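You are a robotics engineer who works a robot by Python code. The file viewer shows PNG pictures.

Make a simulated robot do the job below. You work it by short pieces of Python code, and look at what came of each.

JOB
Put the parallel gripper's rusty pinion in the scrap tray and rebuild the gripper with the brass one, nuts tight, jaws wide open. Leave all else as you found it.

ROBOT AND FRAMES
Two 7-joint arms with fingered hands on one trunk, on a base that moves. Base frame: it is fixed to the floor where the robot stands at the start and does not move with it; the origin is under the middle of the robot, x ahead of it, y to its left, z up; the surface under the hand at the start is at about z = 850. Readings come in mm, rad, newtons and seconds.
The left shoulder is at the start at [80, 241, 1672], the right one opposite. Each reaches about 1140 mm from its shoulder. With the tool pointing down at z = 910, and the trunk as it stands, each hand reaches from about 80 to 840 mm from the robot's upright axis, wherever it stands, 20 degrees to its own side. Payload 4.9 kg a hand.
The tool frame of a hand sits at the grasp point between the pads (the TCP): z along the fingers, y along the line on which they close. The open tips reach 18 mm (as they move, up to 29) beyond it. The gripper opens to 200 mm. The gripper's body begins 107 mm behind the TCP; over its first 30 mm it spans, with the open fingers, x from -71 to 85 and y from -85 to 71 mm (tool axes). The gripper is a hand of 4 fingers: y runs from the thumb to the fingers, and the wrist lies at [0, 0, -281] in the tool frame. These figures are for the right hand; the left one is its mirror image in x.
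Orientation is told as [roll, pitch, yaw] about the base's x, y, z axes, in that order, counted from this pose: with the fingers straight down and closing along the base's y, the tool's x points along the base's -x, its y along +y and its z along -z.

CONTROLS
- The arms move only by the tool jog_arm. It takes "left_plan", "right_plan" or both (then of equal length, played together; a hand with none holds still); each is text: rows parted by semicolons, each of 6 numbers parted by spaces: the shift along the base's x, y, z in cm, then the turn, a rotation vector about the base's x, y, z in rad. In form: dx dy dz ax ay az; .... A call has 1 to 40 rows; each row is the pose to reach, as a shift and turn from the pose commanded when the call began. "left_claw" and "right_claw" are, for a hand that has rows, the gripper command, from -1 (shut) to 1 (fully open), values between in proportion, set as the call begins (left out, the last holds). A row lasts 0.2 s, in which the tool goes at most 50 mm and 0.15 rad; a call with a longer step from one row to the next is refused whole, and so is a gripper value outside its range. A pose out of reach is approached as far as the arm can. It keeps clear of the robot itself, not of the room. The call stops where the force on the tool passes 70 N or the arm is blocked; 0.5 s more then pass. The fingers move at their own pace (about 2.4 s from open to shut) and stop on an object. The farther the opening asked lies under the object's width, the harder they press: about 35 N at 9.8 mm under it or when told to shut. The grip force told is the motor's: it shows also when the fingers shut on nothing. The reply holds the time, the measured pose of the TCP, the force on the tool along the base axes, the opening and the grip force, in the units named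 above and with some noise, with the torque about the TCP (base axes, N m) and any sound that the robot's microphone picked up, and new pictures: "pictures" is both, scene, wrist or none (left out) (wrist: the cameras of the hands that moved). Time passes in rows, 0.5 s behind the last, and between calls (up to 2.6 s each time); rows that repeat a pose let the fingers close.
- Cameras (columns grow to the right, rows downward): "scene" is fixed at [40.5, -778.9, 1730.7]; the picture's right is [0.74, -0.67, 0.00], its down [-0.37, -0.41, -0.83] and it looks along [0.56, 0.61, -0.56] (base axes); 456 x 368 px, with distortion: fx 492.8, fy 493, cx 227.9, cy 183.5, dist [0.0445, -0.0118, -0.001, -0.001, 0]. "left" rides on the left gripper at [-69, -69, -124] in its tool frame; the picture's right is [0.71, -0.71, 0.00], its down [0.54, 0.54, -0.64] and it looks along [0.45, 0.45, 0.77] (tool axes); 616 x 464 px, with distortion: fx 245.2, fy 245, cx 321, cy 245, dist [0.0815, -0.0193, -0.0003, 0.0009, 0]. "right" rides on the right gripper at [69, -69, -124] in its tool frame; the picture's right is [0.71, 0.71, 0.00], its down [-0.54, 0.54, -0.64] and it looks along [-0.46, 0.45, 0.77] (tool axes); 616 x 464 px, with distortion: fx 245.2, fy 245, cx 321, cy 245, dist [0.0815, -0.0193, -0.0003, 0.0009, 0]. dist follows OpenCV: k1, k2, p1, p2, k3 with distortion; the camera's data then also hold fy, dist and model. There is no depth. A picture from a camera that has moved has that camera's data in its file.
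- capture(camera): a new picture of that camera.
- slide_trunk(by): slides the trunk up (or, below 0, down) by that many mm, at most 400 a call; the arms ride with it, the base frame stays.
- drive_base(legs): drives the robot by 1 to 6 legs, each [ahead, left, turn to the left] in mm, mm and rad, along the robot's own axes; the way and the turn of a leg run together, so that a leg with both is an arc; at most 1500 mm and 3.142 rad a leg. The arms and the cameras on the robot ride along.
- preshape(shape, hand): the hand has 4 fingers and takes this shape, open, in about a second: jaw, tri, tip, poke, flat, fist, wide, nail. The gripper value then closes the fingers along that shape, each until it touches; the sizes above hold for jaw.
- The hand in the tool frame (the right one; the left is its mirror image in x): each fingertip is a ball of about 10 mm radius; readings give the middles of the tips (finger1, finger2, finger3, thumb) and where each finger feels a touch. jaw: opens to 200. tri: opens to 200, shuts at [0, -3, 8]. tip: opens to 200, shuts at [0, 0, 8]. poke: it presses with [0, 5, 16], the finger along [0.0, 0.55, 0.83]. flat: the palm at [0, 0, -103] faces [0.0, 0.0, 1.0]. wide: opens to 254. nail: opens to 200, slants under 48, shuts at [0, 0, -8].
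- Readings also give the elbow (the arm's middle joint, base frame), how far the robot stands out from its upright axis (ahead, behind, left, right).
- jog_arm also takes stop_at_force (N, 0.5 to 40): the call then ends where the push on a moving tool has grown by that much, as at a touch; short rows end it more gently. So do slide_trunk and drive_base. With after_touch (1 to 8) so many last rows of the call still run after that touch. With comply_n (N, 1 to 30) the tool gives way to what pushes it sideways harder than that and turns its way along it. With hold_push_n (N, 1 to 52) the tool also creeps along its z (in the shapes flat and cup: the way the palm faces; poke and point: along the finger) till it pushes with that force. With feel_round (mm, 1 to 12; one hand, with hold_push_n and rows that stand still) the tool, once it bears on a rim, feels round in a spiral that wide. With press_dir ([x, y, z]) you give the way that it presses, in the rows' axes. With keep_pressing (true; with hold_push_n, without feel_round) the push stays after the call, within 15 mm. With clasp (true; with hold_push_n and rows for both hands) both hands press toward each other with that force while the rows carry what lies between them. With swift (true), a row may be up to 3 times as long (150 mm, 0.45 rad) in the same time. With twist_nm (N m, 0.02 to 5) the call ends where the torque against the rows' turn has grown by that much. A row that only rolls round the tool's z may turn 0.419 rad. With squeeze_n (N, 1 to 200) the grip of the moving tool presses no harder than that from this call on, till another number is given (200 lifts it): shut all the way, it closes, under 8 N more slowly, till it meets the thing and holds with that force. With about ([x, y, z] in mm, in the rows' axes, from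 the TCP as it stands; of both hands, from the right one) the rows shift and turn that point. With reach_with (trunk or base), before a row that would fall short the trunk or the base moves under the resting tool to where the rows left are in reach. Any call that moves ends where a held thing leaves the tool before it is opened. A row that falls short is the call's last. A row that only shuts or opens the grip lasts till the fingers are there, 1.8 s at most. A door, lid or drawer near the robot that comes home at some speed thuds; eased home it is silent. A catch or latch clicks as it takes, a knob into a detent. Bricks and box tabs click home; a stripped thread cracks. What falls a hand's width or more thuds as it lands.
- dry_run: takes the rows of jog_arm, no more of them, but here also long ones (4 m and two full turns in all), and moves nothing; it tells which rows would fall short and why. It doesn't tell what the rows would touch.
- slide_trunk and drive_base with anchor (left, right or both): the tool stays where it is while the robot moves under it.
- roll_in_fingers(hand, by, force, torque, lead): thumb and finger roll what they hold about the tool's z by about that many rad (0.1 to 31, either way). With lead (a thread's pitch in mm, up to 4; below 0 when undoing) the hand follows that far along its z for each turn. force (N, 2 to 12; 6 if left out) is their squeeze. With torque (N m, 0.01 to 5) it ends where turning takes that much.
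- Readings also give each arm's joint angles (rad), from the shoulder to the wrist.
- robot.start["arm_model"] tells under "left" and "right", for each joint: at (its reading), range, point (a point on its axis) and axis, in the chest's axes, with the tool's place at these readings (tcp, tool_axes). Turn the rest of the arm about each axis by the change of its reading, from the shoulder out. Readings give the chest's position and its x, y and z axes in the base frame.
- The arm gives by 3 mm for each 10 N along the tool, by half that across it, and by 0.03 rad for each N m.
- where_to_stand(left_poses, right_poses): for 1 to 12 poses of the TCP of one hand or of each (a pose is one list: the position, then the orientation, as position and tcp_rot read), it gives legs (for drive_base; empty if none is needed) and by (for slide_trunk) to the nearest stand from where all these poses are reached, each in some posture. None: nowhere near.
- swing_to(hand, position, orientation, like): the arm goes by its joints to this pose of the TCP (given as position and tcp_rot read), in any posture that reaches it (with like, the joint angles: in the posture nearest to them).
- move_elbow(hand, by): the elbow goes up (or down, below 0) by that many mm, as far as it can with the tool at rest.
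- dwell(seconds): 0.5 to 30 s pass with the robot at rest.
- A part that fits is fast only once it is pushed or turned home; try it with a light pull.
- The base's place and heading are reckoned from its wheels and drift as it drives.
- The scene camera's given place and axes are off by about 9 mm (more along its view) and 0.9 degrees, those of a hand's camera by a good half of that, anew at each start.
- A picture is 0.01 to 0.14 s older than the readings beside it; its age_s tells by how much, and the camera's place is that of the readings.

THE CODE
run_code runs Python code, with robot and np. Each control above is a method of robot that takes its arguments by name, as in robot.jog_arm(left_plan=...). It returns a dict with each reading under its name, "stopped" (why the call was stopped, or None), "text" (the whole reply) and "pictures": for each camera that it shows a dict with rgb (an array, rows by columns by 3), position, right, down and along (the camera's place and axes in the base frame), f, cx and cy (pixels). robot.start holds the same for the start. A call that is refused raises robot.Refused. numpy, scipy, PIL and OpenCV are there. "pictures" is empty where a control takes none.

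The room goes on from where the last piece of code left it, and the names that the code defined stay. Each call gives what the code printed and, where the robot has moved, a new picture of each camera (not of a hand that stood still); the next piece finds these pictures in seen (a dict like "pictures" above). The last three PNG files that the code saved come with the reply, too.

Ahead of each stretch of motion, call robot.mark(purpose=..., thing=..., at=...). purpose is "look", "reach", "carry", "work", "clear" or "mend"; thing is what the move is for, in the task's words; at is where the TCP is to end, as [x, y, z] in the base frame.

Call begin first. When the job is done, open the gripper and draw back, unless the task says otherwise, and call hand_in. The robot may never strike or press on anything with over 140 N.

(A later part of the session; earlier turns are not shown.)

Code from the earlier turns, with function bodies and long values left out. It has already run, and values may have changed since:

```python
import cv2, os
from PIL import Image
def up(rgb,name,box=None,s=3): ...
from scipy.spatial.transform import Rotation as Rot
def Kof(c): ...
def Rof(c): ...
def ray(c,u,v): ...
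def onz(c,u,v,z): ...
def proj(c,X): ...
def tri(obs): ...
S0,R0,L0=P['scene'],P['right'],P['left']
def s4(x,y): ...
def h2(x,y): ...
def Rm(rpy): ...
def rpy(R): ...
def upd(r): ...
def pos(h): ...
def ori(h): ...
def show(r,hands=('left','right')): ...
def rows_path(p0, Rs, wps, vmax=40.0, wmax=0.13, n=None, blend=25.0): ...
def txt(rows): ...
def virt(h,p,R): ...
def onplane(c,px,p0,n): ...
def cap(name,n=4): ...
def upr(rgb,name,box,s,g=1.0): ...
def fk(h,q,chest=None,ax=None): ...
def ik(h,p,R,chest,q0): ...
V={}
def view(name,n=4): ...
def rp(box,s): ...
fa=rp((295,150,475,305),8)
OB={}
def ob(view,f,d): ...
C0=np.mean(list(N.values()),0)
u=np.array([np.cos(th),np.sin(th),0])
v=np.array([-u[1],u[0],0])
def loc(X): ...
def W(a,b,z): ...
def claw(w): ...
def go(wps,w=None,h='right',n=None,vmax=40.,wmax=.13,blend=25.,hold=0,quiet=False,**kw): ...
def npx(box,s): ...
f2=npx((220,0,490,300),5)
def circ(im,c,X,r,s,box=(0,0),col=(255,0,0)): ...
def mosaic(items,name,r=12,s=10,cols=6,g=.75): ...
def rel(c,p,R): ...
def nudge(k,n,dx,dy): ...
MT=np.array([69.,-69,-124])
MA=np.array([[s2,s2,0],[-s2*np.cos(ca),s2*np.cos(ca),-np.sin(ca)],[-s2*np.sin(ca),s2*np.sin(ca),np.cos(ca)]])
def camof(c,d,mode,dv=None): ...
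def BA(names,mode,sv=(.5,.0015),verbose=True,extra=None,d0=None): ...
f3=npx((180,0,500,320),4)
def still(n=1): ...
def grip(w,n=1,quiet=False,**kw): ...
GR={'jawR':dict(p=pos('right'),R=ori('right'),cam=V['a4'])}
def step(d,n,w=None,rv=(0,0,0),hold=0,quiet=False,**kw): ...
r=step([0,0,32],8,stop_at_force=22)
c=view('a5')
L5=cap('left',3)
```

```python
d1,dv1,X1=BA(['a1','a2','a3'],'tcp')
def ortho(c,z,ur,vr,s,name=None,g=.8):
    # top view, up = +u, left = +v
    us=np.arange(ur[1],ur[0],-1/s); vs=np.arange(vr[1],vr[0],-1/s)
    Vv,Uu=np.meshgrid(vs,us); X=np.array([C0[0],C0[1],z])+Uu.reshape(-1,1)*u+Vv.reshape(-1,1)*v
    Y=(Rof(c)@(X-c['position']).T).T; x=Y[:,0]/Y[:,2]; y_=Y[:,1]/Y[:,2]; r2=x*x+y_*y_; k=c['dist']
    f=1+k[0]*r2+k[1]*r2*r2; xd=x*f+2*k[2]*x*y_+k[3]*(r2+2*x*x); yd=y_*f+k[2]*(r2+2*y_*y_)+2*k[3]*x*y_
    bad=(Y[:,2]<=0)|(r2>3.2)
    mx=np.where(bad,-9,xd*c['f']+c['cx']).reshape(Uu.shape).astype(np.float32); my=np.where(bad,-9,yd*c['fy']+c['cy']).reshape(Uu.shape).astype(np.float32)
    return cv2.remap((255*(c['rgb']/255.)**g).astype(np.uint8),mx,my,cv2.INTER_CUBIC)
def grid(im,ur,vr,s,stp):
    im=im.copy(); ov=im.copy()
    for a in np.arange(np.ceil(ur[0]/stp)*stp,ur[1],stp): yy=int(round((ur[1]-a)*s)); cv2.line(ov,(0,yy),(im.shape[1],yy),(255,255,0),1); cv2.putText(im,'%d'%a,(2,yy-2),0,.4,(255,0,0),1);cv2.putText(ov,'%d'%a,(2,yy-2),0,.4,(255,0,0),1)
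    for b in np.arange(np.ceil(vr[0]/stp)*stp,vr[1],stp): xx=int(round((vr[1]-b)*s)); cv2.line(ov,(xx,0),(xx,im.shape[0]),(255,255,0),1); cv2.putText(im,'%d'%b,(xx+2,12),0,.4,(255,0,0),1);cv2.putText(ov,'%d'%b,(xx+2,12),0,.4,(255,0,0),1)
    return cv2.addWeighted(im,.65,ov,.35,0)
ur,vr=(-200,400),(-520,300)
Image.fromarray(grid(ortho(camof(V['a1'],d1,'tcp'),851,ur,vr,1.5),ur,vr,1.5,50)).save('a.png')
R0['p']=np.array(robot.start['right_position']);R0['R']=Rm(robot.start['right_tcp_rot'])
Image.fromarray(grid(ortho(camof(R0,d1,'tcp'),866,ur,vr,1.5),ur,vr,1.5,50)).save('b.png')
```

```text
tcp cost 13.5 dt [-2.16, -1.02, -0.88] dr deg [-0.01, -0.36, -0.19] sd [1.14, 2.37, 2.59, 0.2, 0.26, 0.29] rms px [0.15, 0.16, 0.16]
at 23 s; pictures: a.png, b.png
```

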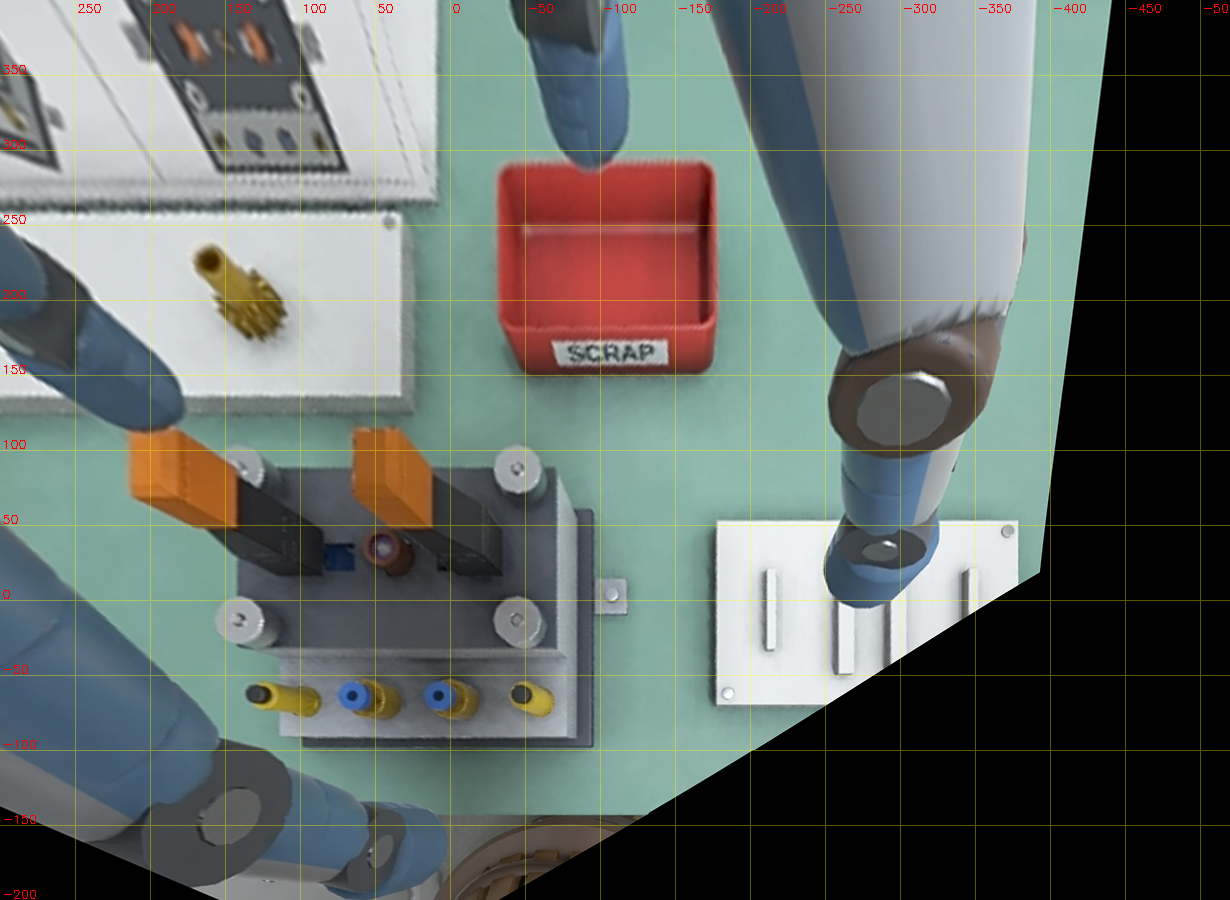

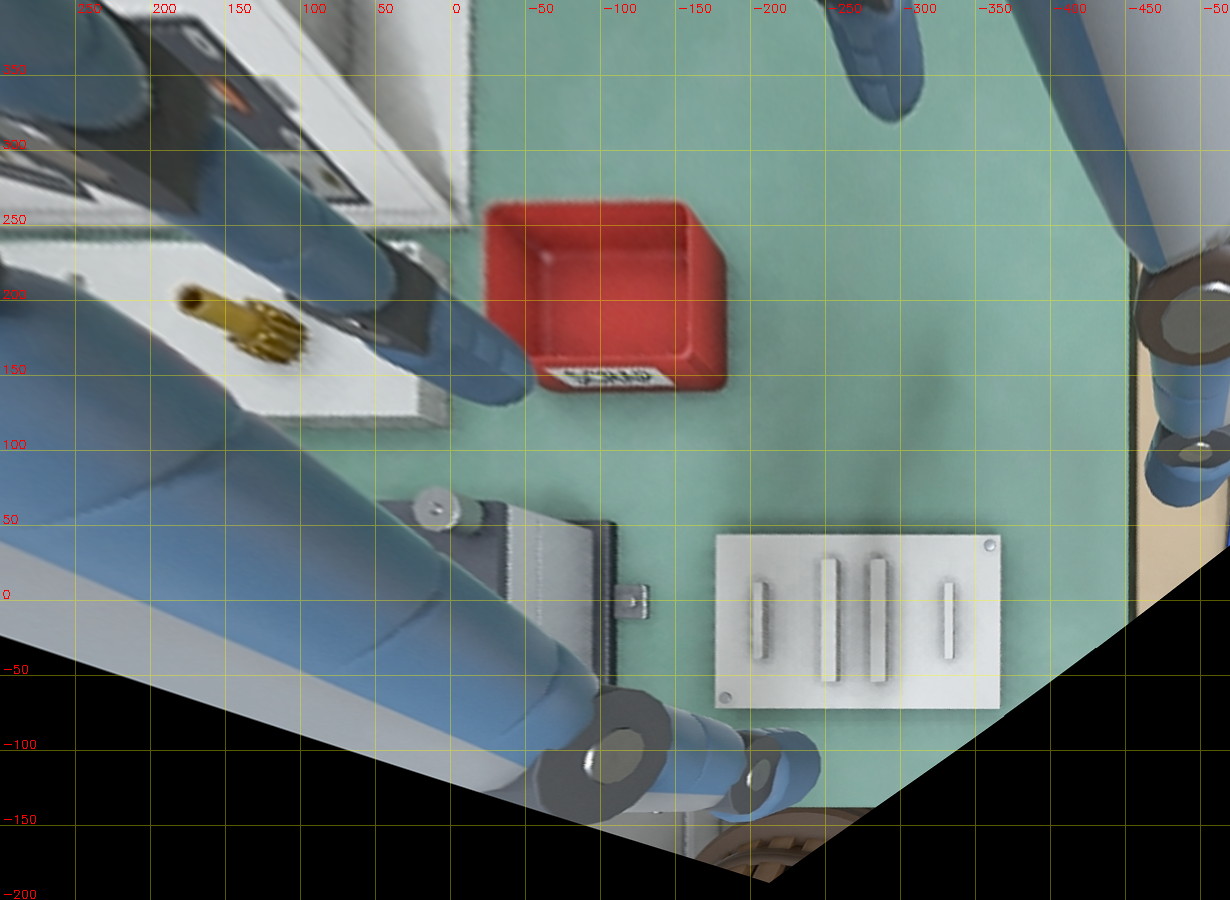

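```python
CMD={'p':np.array([649.3,-34.6,990.9])+[-2.1,0.1,0.6],'R':ori('right')}
for n,p in dict(a1=(632,-90,1025),a2=(647.9,-33.1,1027.6),a3=(649.3,-34.6,958.9),a4=(649.3,-34.6,958.9),a5=(649.3,-34.6,990.9)).items(): V[n]['cmd']=np.array(p)+[-2.1,0.1,0.6]
def run(rows,w=None,quiet=False,**kw):
    rows=np.array(rows,float)
    if w is not None: kw['right_claw']=claw(w)
    r=upd(robot.jog_arm(right_plan=txt(rows),**kw))
    special=any(k in kw for k in ('hold_push_n','comply_n','feel_round'))
    if r['stopped'] or special:
        CMD['p']=pos('right'); 
        if r['stopped'] and np.abs(rows[:,3:]).max()>1e-3: CMD['R']=ori('right')
        else: CMD['R']=Rot.from_rotvec(rows[-1,3:]).as_matrix()@CMD['R']
    else:
        CMD['p']=CMD['p']+rows[-1,:3]; CMD['R']=Rot.from_rotvec(rows[-1,3:]).as_matrix()@CMD['R']
    if not quiet:
        show(r,['right']); print('  loc',loc(pos('right')),'cmd',loc(CMD['p']),'tips',r['right_fingertips'],'meanF',r.get('right_mean force'))
    return r
def go(wps,w=None,n=None,vmax=40.,wmax=.13,blend=25.,hold=0,**kw):
    rows=rows_path(CMD['p'],CMD['R'],wps,vmax=vmax,wmax=wmax,n=n,blend=blend)
    if hold: rows=np.vstack([rows]+[rows[-1:]]*hold)
    return run(rows,w,**kw)
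def step(d,n,w=None,rv=(0,0,0),hold=0,**kw):
    e=np.r_[np.array(d,float),rv]
    return run([e*(i+1)/n for i in range(n)]+[e]*hold,w,**kw)
def grip(w,n=1,**kw): return run(np.zeros((n,6)),w,**kw)
def view(name,n=4):
    c=cap('right',n); c['p']=pos('right'); c['R']=ori('right'); c['cmd']=CMD['p'].copy(); V[name]=c; return c
PJ={'R':(165,-395),'L':(165,-335)}
robot.mark(purpose='carry',thing="right jaw finger to the free bench",at=W(*PJ['R'],890).tolist())
r=go([(W(1.5,-48,1022),None),(W(50,-150,1022),None),(W(*PJ['R'],950),None),(W(*PJ['R'],904),None)],blend=20)
c=view('b1'); up(c['rgb'],'a.png',None,2)
```

```text
t 26.1 stopped: None
  right p [860.6, -354.8, 901.7] rot [-0.003, -0.005, -1.423] F [0.4, 0.4, 0.0] T [0.02, -0.03, -0.01] w 19.3 gf 24.9
  | right_touch: [-, [-0.6, 10.7, 7.8], -, [0.3, -13.1, 6.6]]
  | right joints allow a turn about the tool's z of: [3.665, -2.793]
  loc [ 165.9 -395.3  901.7] cmd [ 165. -395.  904.] tips [[115.6, 0.5, 5.8], [-0.1, 17.3, 8.7], [-116.2, 0.0, 6.7], [0.5, -18.7, 7.2]] meanF None
at 26 s; pictures: scene, right, a.png
```

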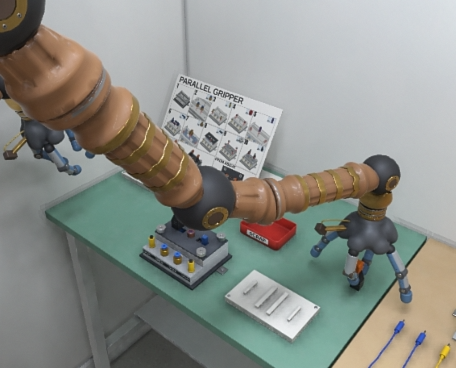

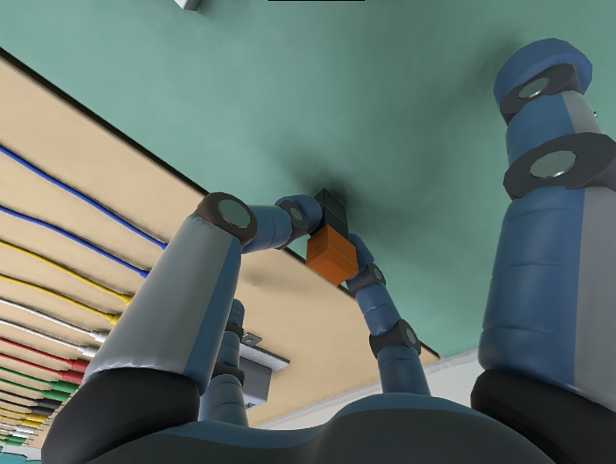

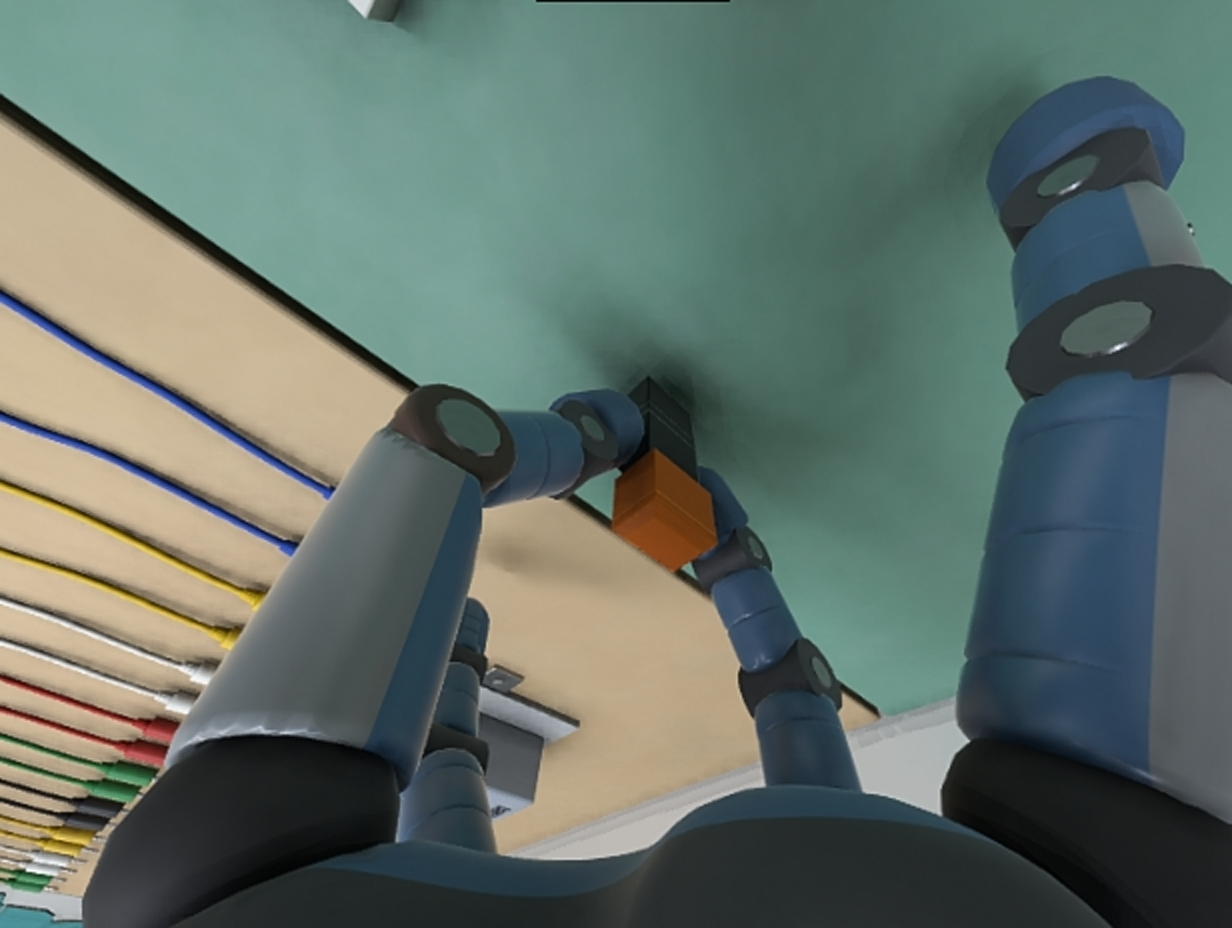

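```python
r=step([0,0,-24],12,stop_at_force=2.5)
print(r['text'][-300:])
```

```text
t 28.0 stopped: stopped in row 7 (right hand): the force on the tool changed by as much as was asked; the commanded pose now lies on the row's line, as far along as the tool got
  right p [859.2, -354.9, 893.5] rot [-0.003, -0.005, -1.423] F [-0.1, -0.9, 0.6] T [-0.03, -0.01, -0.01] w 19.5 gf 25.1
  | right_touch: [-, [0.1, 11.3, 7.8], -, [-0.1, -13.2, 7.2]]
  | right joints allow a turn about the tool's z of: [3.665, -2.793]
  | stopped in row 7 (right hand): the force on the tool changed by as much as was asked; the commanded pose now lies on the row's line, as far along as the tool got
  loc [ 164.5 -395.2  893.5] cmd [ 164.5 -395.2  893.5] tips [[115.6, 0.5, 5.8], [-0.1, 17.3, 8.7], [-116.2, 0.0, 6.7], [0.5, -18.7, 7.2]] meanF None
, 375.0, 484.0]
chest position: [121.0, -0.1, 1622.3]
chest axes: [[1.0, 0.0015, -0.0025], [-0.0015, 1.0, 0.0003], [0.0025, -0.0003, 1.0]]
stopped in row 7 (right hand): the force on the tool changed by as much as was asked; the commanded pose now lies on the row's line, as far along as the tool got
at 28 s; pictures: scene, right
```

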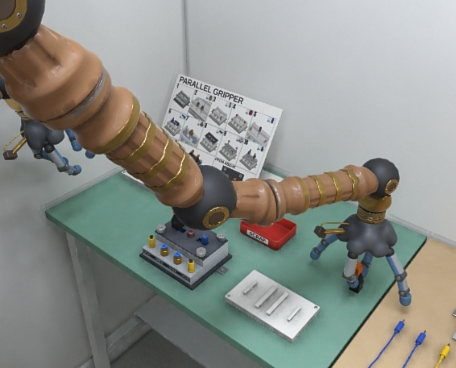

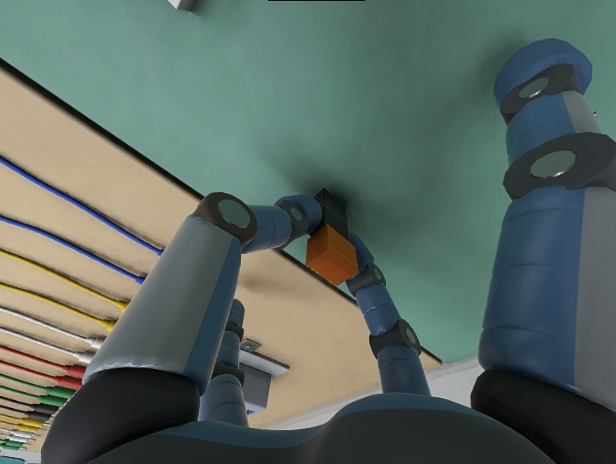

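```python
def run(rows,w=None,quiet=False,**kw):
    rows=np.array(rows,float)
    if w is not None: kw['right_claw']=claw(w)
    r=upd(robot.jog_arm(right_plan=txt(rows),**kw))
    special=any(k in kw for k in ('hold_push_n','comply_n','feel_round'))
    if r['stopped']:
        pts=np.vstack([np.zeros(6),rows]); dn=np.vstack([a+(b-a)*t for a,b in zip(pts[:-1],pts[1:]) for t in np.linspace(0,1,20)])
        e=np.r_[pos('right')-CMD['p'],Rot.from_matrix(ori('right')@CMD['R'].T).as_rotvec()]
        x=dn[np.argmin((((dn-e)*np.r_[1,1,1,100,100,100])**2).sum(1))]
    else: x=rows[-1]
    CMD['p']=CMD['p']+x[:3]; CMD['R']=Rot.from_rotvec(x[3:]).as_matrix()@CMD['R']
    if special:
        if 'feel_round' in kw or 'comply_n' in kw: CMD['p']=pos('right')
        else: CMD['p'][2]=pos('right')[2]
    if not quiet:
        show(r,['right']); print('  loc',loc(pos('right')),'cmd',loc(CMD['p']),'tips',r['right_fingertips'],'meanF',r.get('right_mean force'))
    return r
CMD['p']=W(165,-395,893.5)
GR['jawR']['set']=CMD['p'].copy(); GR['jawR']['setcam']=view('b2')
robot.mark(purpose='clear',thing="right jaw finger",at=W(165,-395,960).tolist())
r=run([[0,0,z,0,0,0] for z in (0,0,0,4,16,36,60)],w=70)
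c=view('b3')
up(c['rgb'],'a.png',(220,60,440,300),4)
```

```text
t 31.0 stopped: None
  right p [860.2, -353.6, 953.4] rot [0.001, -0.006, -1.424] F [0.0, -0.6, 0.0] T [-0.03, 0.01, -0.02] w 69.8 gf 0.1
  | right joints allow a turn about the tool's z of: [3.665, -2.793]
  loc [ 165.7 -394.1  953.4] cmd [ 165.  -395.   953.5] tips [[144.3, 0.3, -12.1], [-0.1, 44.3, 7.4], [-146.3, -0.3, -12.9], [-0.3, -43.9, 7.4]] meanF None
at 31 s; pictures: scene, right, a.png
```

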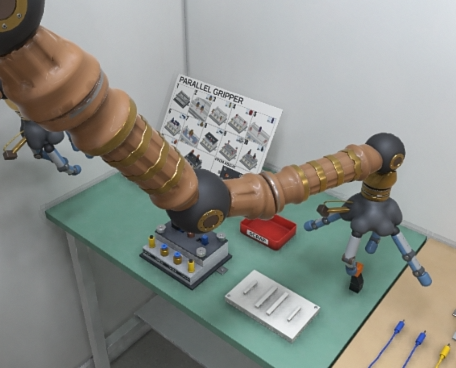

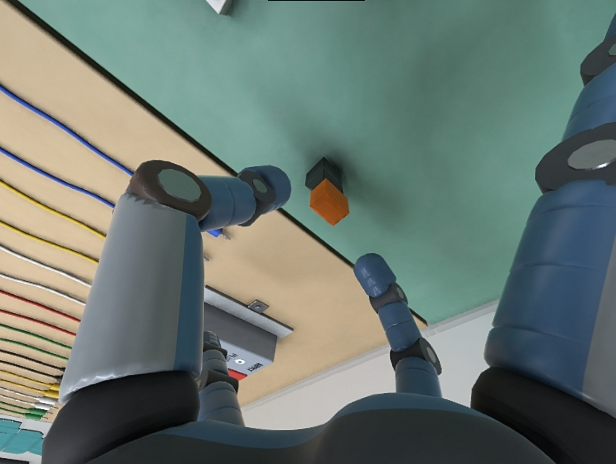

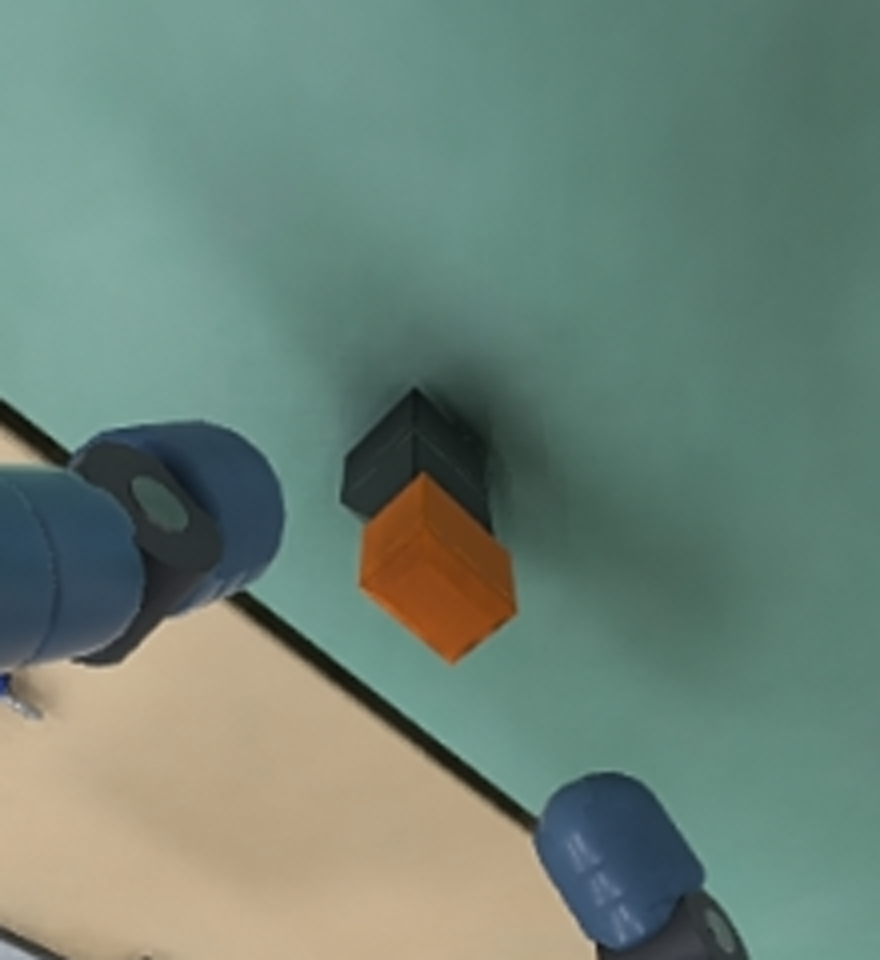

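```python
robot.mark(purpose='reach',thing="the gripper's left jaw finger",at=W(.4,43.3,958.5).tolist())
r=go([(W(50,-150,1020),None),(W(.4,43.3,1020),None),(W(.4,43.3,958.5),None)],blend=22)
c=view('c1'); up(c['rgb'],'a.png',(150,0,500,320),4)
```

```text
t 35.3 stopped: None
  right p [635.1, 55.7, 957.1] rot [-0.002, -0.007, -1.425] F [0.3, 0.1, -0.2] T [-0.03, -0.02, 0.02] w 69.8 gf 0.2
  | right joints allow a turn about the tool's z of: [2.618, -3.491]
  loc [  2.5  43.6 957.1] cmd [  0.4  43.3 958.5] tips [[144.3, 0.3, -12.1], [-0.1, 44.3, 7.4], [-146.3, -0.3, -12.9], [-0.3, -43.9, 7.4]] meanF None
at 35 s; pictures: scene, right, a.png
```

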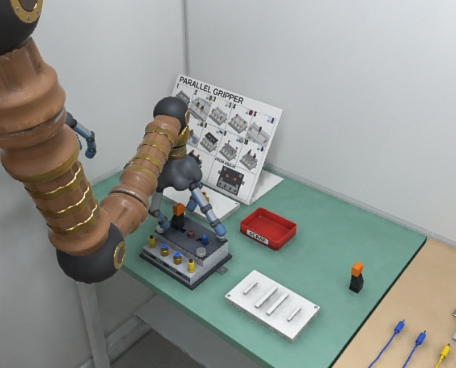

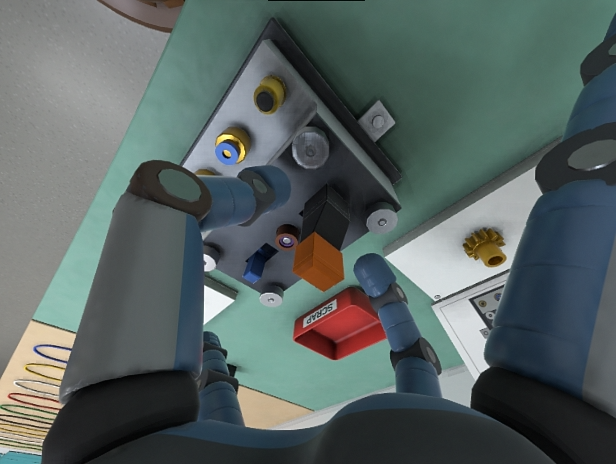

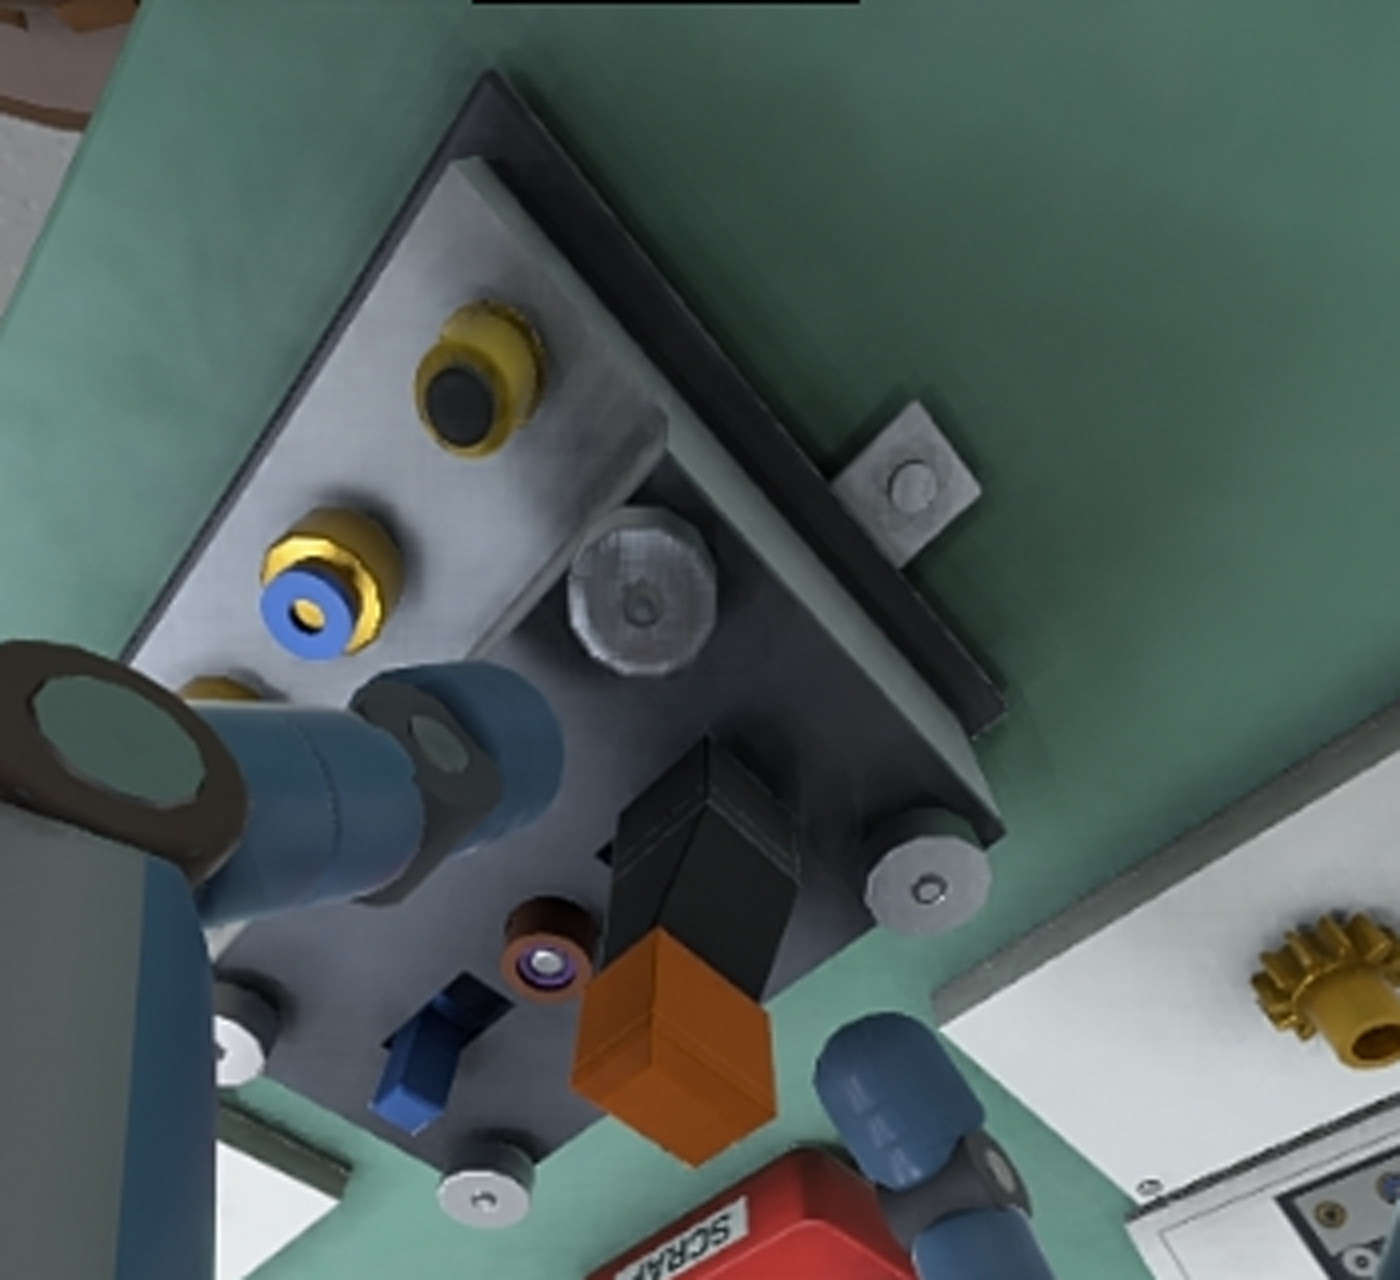

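```python
fc=npx((150,0,500,320),4)
ob('c1',fc,dict(nFL=(640,607),nBL=(929,889),nBR=(484,1200),hub=(546,963),fitL=(308,613),silL=(459,406),tabL=(913,486),wpFR=(941,1028),wpscr=(1149,1188),chBR=(1127,1218),rpBL=(338,1199),slotRf=(466,970),slotRb=(514,1003),slotLf=(596,853),stepFL=(455,163),cFL=(667,447),cBL=(1003,832)))
ob('c1',lambda x,y:(x,y),dict(brass=(493.5,260.5)))
f4=npx((220,110,440,330),5)
ob('a4',f4,dict(nFR=(220,449),hub=(765,288),slotLf=(862,100),slotLb=(922,182),slotRf=(603,332),slotRb=(667,394),rpBL=(276,794)))
ob('a5',f4,dict(nFR=(258,348),hub=(734,199),slotLf=(817,35),slotLb=(873,103),slotRf=(596,245),slotRb=(652,301),silR=(80,161)))
def autoadd(name,ref,keys,X,d,r=7):
    # match small patches of ref view in a similar view
    for k in keys:
        if k not in X or ref not in OB[k]: continue
        g=proj(camof(V[name],d,'tcp'),X[k])[0]
        if 6<g[0]<610 and 6<g[1]<458: OB[k][name]=tuple(g)
ob('a5',lambda x,y:(x,y),dict(fitL=(321,26),fitR=(275,89),nBL=(487,116),wpFR=(448,194),stepFR=(216,123),tabL=(478.5,7)))
ob('a4',lambda x,y:(x,y),dict(fitL=(319,25),fitR=(266,101),nBL=(515.5,129),wpFR=(461,210),stepFR=(202.5,137.5),silR=(223,159)))
mosaic([(k+' '+n,V[n],o[n]) for n in ('c1','a4','a5') for k,o in OB.items() if n in o],'a.png',g=.6,cols=8,r=10,s=9)
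```

```text
at 35 s; pictures: a.png
```

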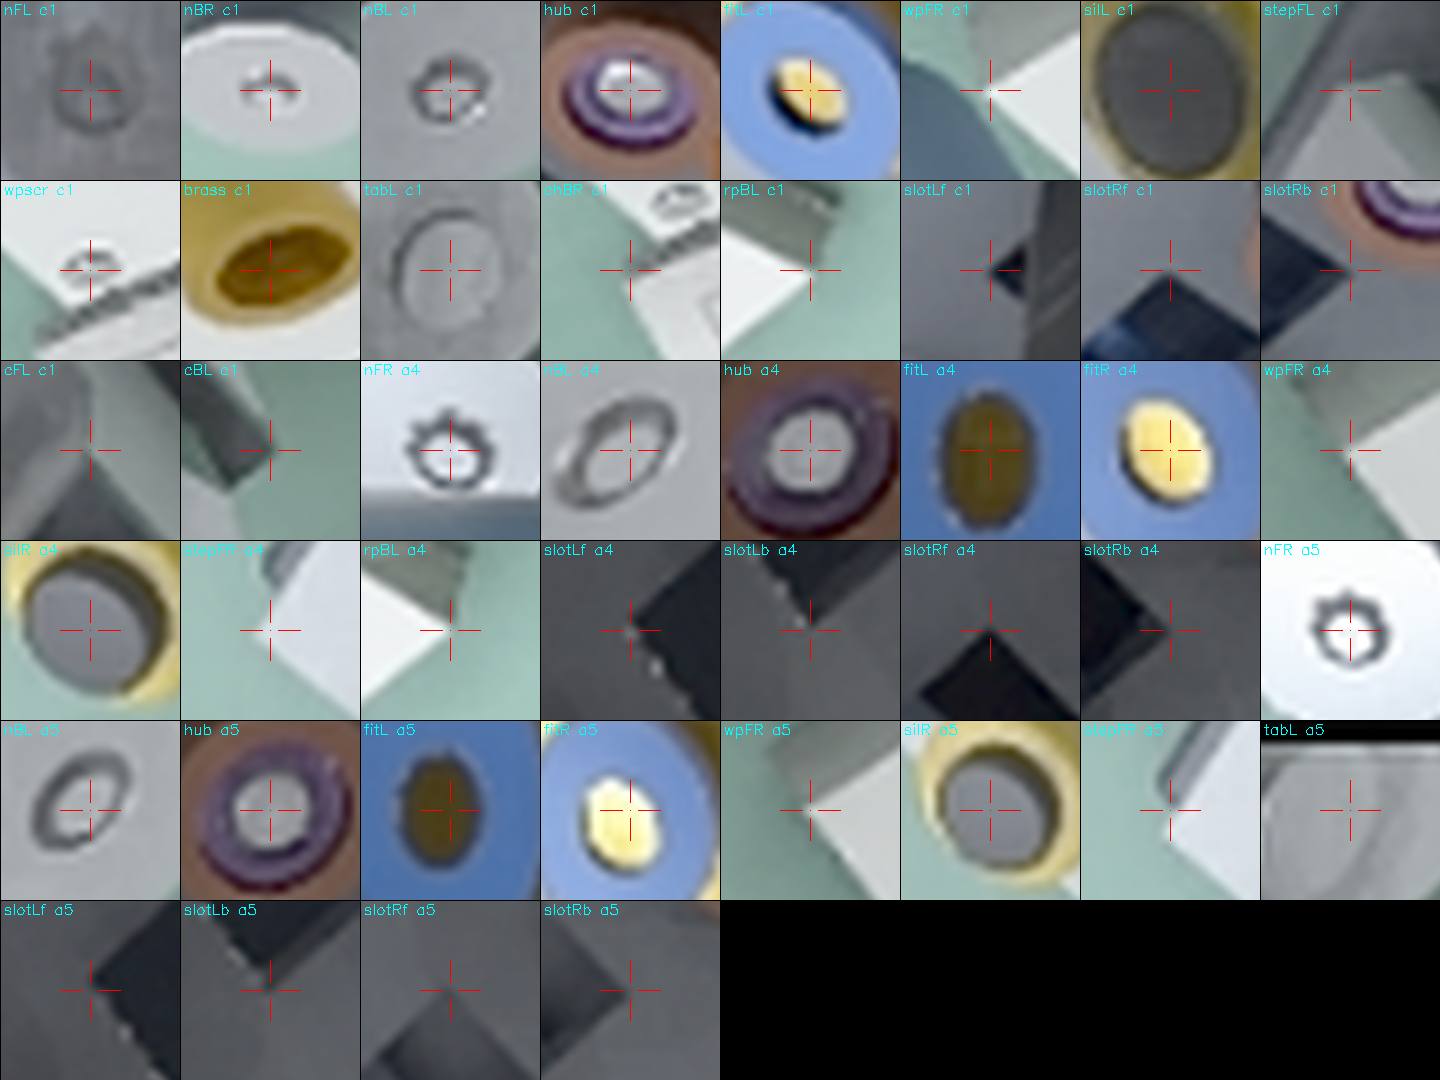

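```python
nudge('nFL','c1',.4,.3);nudge('brass','c1',1.4,-.6);nudge('chBR','c1',-.6,1.2);nudge('silL','c1',0,.5);nudge('fitL','c1',-.3,.6);nudge('wpscr','c1',0,-.3)
nudge('nBL','a4',-1.5,0.2);nudge('fitL','a4',-.2,1);nudge('fitR','a4',-.5,.6);nudge('silR','a4',-.3,.3);nudge('stepFR','a4',-1.5,.3)
nudge('nBL','a5',-1,-1);nudge('fitL','a5',-1.2,0.2);nudge('fitR','a5',-1.2,1.7);nudge('silR','a5',.1,.6);nudge('stepFR','a5',-1,2.3); del OB['tabL']['a5']
del OB['brass']['a1']; OB['brass']['a1']=h2(737,637)
def tcpof(c,mode):
    A=Rof(c); U,_,Vt=np.linalg.svd(A); A=U@Vt; Rc=A.T@MA; pc=c['position']-Rc@MT
    if mode=='cam': return pc,Rc
    if mode=='tcp': return c['p'],c['R']
    R=Rot.from_matrix([Rc,c['R']]).mean().as_matrix(); pc=c['position']-R@MT
    if mode=='avg' or 'cmd' not in c: return (pc+c['p'])/2,R
    if mode=='cmd': return c['cmd'],R
    return (pc+c['p']+c['cmd'])/3,R
def camof(c,d,mode,dv=None):
    key='_'+mode
    if key not in c: c[key]=tcpof(c,mode)
    p,R=c[key]; p=p+R@MT; A=(R@MA.T).T
    p=p+A.T@d[:3]; A=Rot.from_rotvec(d[3:]).as_matrix().T@A
    if dv is not None: p=p+dv[:3]; A=A@Rot.from_rotvec(dv[3:]).as_matrix().T
    o=dict(c); o['position']=p; o['right'],o['down'],o['along']=A; return o
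NM=['a1','a2','a3','a4','a5','c1']
for m in ('cam','tcp','avg','cmd','all'):
    d,dv,X=BA(NM,m,sv=(.7,.0015))
    print('   ',{n:np.round(np.r_[x[:3],x[3:]*1000],1).tolist() for n,x in dv.items()})
    print('   ',*[(k,loc(X[k])) for k in ('nFL','nFR','nBL','nBR','hub','slotRf','brass')])
for n in NM: print(n,[loc(tcpof(V[n],m)[0]) for m in ('cam','tcp','cmd')])
```

```text
cam cost 31.2 dt [-1.39, -2.3, -1.81] dr deg [-0.25, -0.35, -0.15] sd [1.08, 2.37, 2.64, 0.16, 0.22, 0.24] rms px [0.19, 0.18, 0.17, 0.17, 0.21, 0.16]
    {'a1': [0.1, -0.1, -0.4, 0.0, -0.0, -0.6], 'a2': [-0.3, 0.4, 0.2, 1.0, -0.8, 1.6], 'a3': [0.2, 0.5, 1.5, -0.9, 0.7, -1.1], 'a4': [-0.1, -0.8, -0.8, -0.3, 0.5, -0.5], 'a5': [0.3, -0.0, -0.4, 0.3, -0.5, -0.5], 'c1': [-0.1, 0.0, 0.3, -0.5, 0.1, 1.2]}
    ('nFL', array([-36.2,  67.4, 925.9])) ('nFR', array([-36.6, -71.3, 925.9])) ('nBL', array([ 39.3,  67.6, 925.5])) ('nBR', array([ 39. , -71.7, 925.8])) ('hub', array([  1.1,  -2. , 922.3])) ('slotRf', array([ -5.7, -24. , 911.7])) ('brass', array([170.9, 109.9, 900.5]))
tcp cost 31.8 dt [-1.77, -2.97, -2.44] dr deg [-0.21, -0.42, -0.11] sd [1.11, 2.48, 2.78, 0.17, 0.22, 0.24] rms px [0.2, 0.18, 0.16, 0.18, 0.21, 0.16]
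    {'a1': [0.1, -0.2, -1.1, -0.3, 0.5, -0.1], 'a2': [-0.5, -0.2, 0.4, 0.2, -0.5, 1.2], 'a3': [0.6, -0.2, -0.5, -1.2, 0.7, -1.5], 'a4': [0.3, -0.1, 0.3, -0.3, 0.1, -1.0], 'a5': [-0.2, 0.7, -0.1, 0.8, -0.1, -0.2], 'c1': [-0.2, 0.1, 1.0, -0.4, -0.5, 1.5]}
    ('nFL', array([-37.1,  68.7, 924. ])) ('nFR', array([-37.8, -71.4, 923.8])) ('nBL', array([ 39.3,  68.9, 923.4])) ('nBR', array([ 38.8, -72. , 923.5])) ('hub', array([  0.5,  -1.4, 920.1])) ('slotRf', array([ -6.4, -23.7, 909.5])) ('brass', array([172.6, 111.5, 897.6]))
avg cost 29.3 dt [-1.57, -2.63, -2.13] dr deg [-0.22, -0.38, -0.13] sd [1.09, 2.42, 2.7, 0.17, 0.22, 0.24] rms px [0.19, 0.18, 0.16, 0.17, 0.21, 0.16]
    {'a1': [0.1, -0.1, -0.8, -0.1, 0.3, -0.4], 'a2': [-0.4, 0.1, 0.3, 0.5, -0.6, 1.4], 'a3': [0.4, 0.1, 0.5, -1.0, 0.6, -1.3], 'a4': [0.1, -0.5, -0.3, -0.4, 0.3, -0.8], 'a5': [0.0, 0.3, -0.3, 0.6, -0.3, -0.3], 'c1': [-0.2, 0.1, 0.6, -0.4, -0.2, 1.3]}
    ('nFL', array([-36.7,  68.2, 924.8])) ('nFR', array([-37.2, -71.4, 924.7])) ('nBL', array([ 39.3,  68.4, 924.2])) ('nBR', array([ 39. , -71.8, 924.4])) ('hub', array([  0.8,  -1.6, 921. ])) ('slotRf', array([ -6. , -23.8, 910.4])) ('brass', array([171.8, 110.9, 898.8]))
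cmd cost 29.1 dt [-2.16, -1.68, -1.56] dr deg [-0.29, -0.15, -0.42] sd [1.11, 2.29, 2.58, 0.16, 0.22, 0.26] rms px [0.19, 0.19, 0.16, 0.17, 0.21, 0.17]
    {'a1': [0.1, -0.1, -0.0, 0.2, 0.0, -0.2], 'a2': [-0.9, -0.6, -0.1, 0.2, -0.2, 1.5], 'a3': [0.1, 0.6, 0.3, -0.7, 0.8, -1.2], 'a4': [-0.0, 0.2, -0.6, 0.1, 0.4, -0.6], 'a5': [-0.2, 0.0, 0.2, 0.3, -0.3, -0.3], 'c1': [0.8, -0.1, 0.1, -0.5, -0.4, 1.1]}
    ('nFL', array([-37.2,  67.2, 926. ])) ('nFR', array([-36.8, -71.8, 926.1])) ('nBL', array([ 38.5,  67.8, 925.6])) ('nBR', array([ 38.9, -71.7, 926. ])) ('hub', array([  0.6,  -2.1, 922.5])) ('slotRf', array([ -6.1, -24.2, 911.9])) ('brass', array([169.9, 110.9, 900.6]))
all cost 28.2 dt [-1.78, -2.32, -1.95] dr deg [-0.24, -0.3, -0.23] sd [1.09, 2.37, 2.66, 0.16, 0.21, 0.24] rms px [0.19, 0.18, 0.16, 0.17, 0.21, 0.16]
    {'a1': [0.1, -0.1, -0.5, -0.0, 0.2, -0.3], 'a2': [-0.6, -0.1, 0.2, 0.4, -0.5, 1.4], 'a3': [0.3, 0.3, 0.4, -0.9, 0.7, -1.3], 'a4': [0.0, -0.3, -0.4, -0.2, 0.4, -0.7], 'a5': [-0.0, 0.2, -0.1, 0.5, -0.3, -0.3], 'c1': [0.1, 0.0, 0.5, -0.4, -0.3, 1.3]}
    ('nFL', array([-36.8,  67.8, 925.2])) ('nFR', array([-37.1, -71.5, 925.1])) ('nBL', array([ 39. ,  68.2, 924.7])) ('nBR', array([ 38.9, -71.7, 924.9])) ('hub', array([  0.7,  -1.8, 921.5])) ('slotRf', array([ -6.1, -23.9, 910.9])) ('brass', array([171.2, 110.9, 899.4]))
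a1 [array([ -22.9,  -99.1, 1026.1]), array([ -24.2,  -99. , 1027.4]), array([ -23.8,  -99.7, 1025.6])]
a2 [array([   0. ,  -47.2, 1027.7]), array([   0.2,  -46.3, 1027.7]), array([   0.2,  -45.7, 1028.2])]
a3 [array([  2. , -47.8, 958.1]), array([  1.4, -46.6, 959.8]), array([  1.4, -47.4, 959.5])]
a4 [array([  2.3, -46.9, 959.7]), array([  1.5, -47.1, 958. ]), array([  1.4, -47.4, 959.5])]
a5 [array([  1.6, -47.8, 992. ]), array([  1.7, -48.3, 991.6]), array([  1.4, -47.4, 991.5])]
c1 [array([  2.6,  42.3, 958.3]), array([  2.5,  43.6, 957.1]), array([  0.4,  43.3, 958.5])]
at 35 s; pictures: none, as the robot has not moved
```

```python
r=grip(0,squeeze_n=25)
GR['jawL']=dict(p=pos('right'),R=ori('right'),cmd=CMD['p'].copy(),cam=view('c2'),touch=r.get('right_touch'))
print(r.get('right_touch'))
if r['right_width']>15 and r['right_gripper_force']>15:
    robot.mark(purpose='work',thing="pull the left jaw finger off its post",at=(pos('right')+[0,0,32]).tolist())
    r=step([0,0,32],8,stop_at_force=22)
c=view('c3'); up(c['rgb'],'a.png',(220,110,440,330),5)
```

```text
t 38.0 stopped: None
  right p [634.9, 56.3, 957.3] rot [-0.003, -0.007, -1.425] F [-2.1, -0.4, -0.7] T [-0.02, 0.01, 0.02] w 20.1 gf 25.2
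  | right_touch: [-, [-0.1, 13.3, 7.0], -, [-0.3, -10.9, 7.4]]
  | right joints allow a turn about the tool's z of: [2.618, -3.491]
  loc [  2.4  44.3 957.3] cmd [  0.4  43.3 958.5] tips [[132.1, 0.3, -1.4], [0.0, 19.3, 6.7], [-133.0, 0.5, -3.5], [0.8, -16.9, 7.8]] meanF [-0.57, -0.2, 0.09]
[None, [-0.1, 13.3, 7.0], None, [-0.3, -10.9, 7.4]]
t 40.0 stopped: None
  right p [635.0, 55.0, 990.6] rot [0.0, -0.007, -1.425] F [0.1, -0.5, 0.9] T [-0.01, 0.0, 0.03] w 20.0 gf 24.8
  | right_touch: [-, [0.6, 13.7, 7.2], -, [-0.1, -9.5, 7.5]]
  | right joints allow a turn about the tool's z of: [2.618, -3.491]
  | heard: pop
  loc [  2.3  43.  990.6] cmd [  0.4  43.3 990.5] tips [[115.4, 0.2, 6.7], [0.0, 19.3, 6.7], [-120.1, -0.3, 5.3], [0.8, -16.9, 7.8]] meanF None
at 40 s; pictures: scene, right, a.png
```

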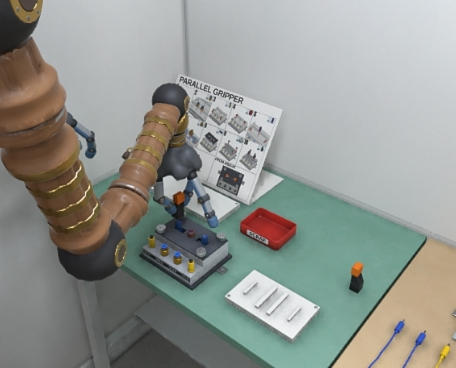

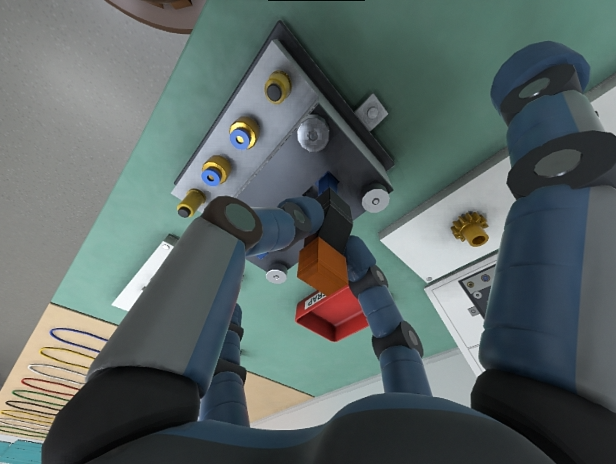

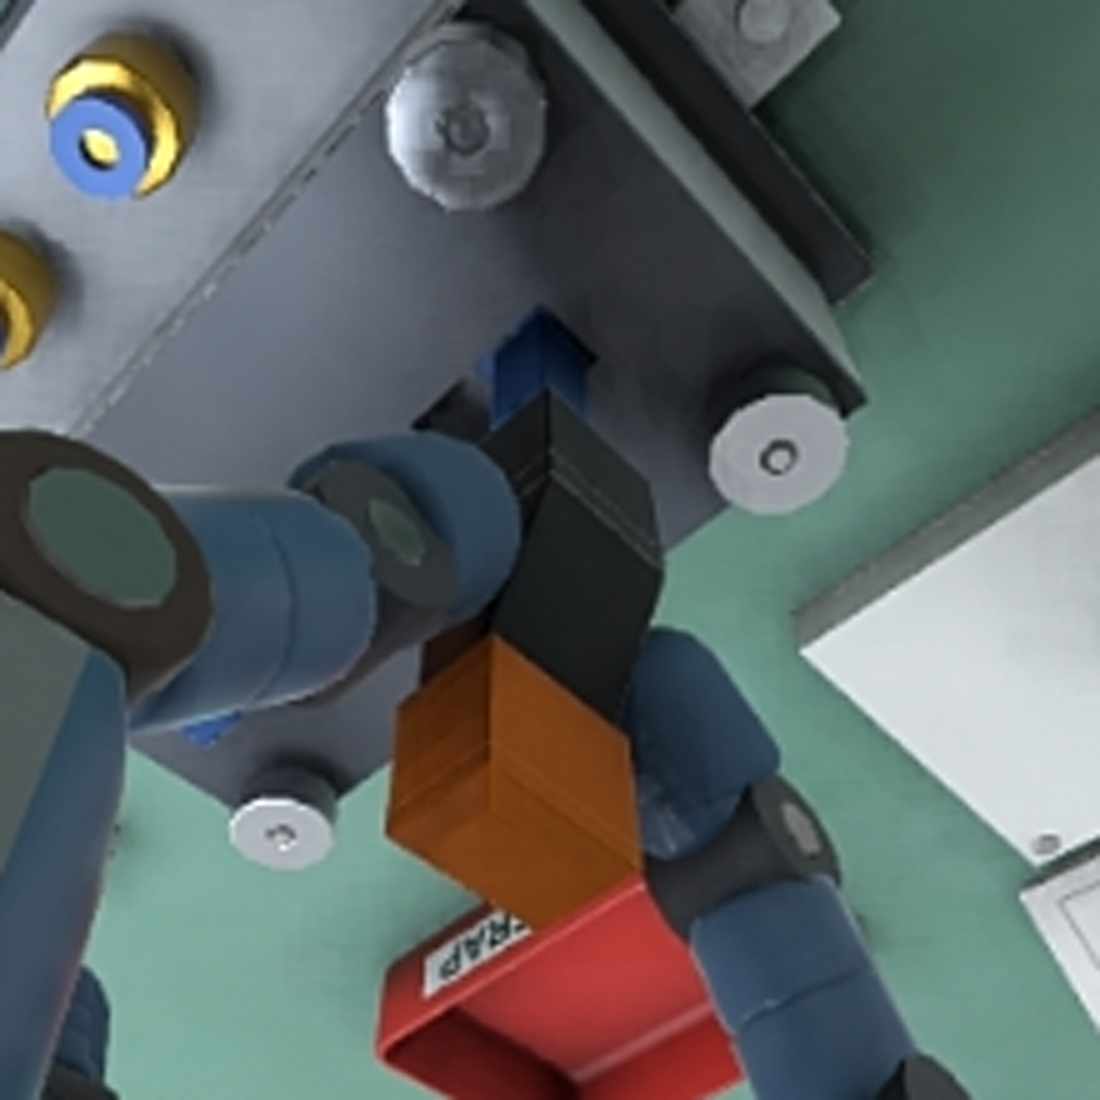

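```python
robot.mark(purpose='carry',thing="left jaw finger to the free bench",at=W(*PJ['L'],893).tolist())
r=go([(W(30,-30,1000),None),(W(*PJ['L'],965),None),(W(*PJ['L'],900),None)],blend=20)
r=step([0,0,-14],7,stop_at_force=2.5)
c=view('d1'); up(c['rgb'],'a.png',(200,110,440,330),4)
```

```text
t 43.9 stopped: None
  right p [850.9, -294.4, 899.8] rot [-0.002, -0.005, -1.424] F [-1.1, 0.5, -0.7] T [-0.02, 0.0, -0.02] w 20.0 gf 24.6
  | right_touch: [-, [-0.3, 14.0, 6.5], -, [-0.1, -10.9, 8.5]]
  | right joints allow a turn about the tool's z of: [3.665, -2.967]
  loc [ 165.1 -334.1  899.8] cmd [ 165. -335.  900.] tips [[115.4, 0.2, 6.7], [0.0, 19.3, 6.7], [-120.1, -0.3, 5.3], [0.8, -16.9, 7.8]] meanF None
t 45.6 stopped: stopped in row 6 (right hand): the force on the tool changed by as much as was asked; the commanded pose now lies on the row's line, as far along as the tool got
  right p [849.5, -293.2, 893.3] rot [-0.002, -0.005, -1.424] F [0.1, 0.6, -0.3] T [-0.03, -0.01, -0.04] w 19.8 gf 25.3
  | right_touch: [-, [-0.4, 14.2, 7.4], -, [-0.3, -10.2, 8.1]]
  | right joints allow a turn about the tool's z of: [3.491, -2.967]
  | stopped in row 6 (right hand): the force on the tool changed by as much as was asked; the commanded pose now lies on the row's line, as far along as the tool got
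  loc [ 163.9 -332.7  893.3] cmd [ 165.  -335.   893.3] tips [[115.4, 0.2, 6.7], [0.0, 19.3, 6.7], [-120.1, -0.3, 5.3], [0.8, -16.9, 7.8]] meanF None
at 46 s; pictures: scene, right, a.png
```

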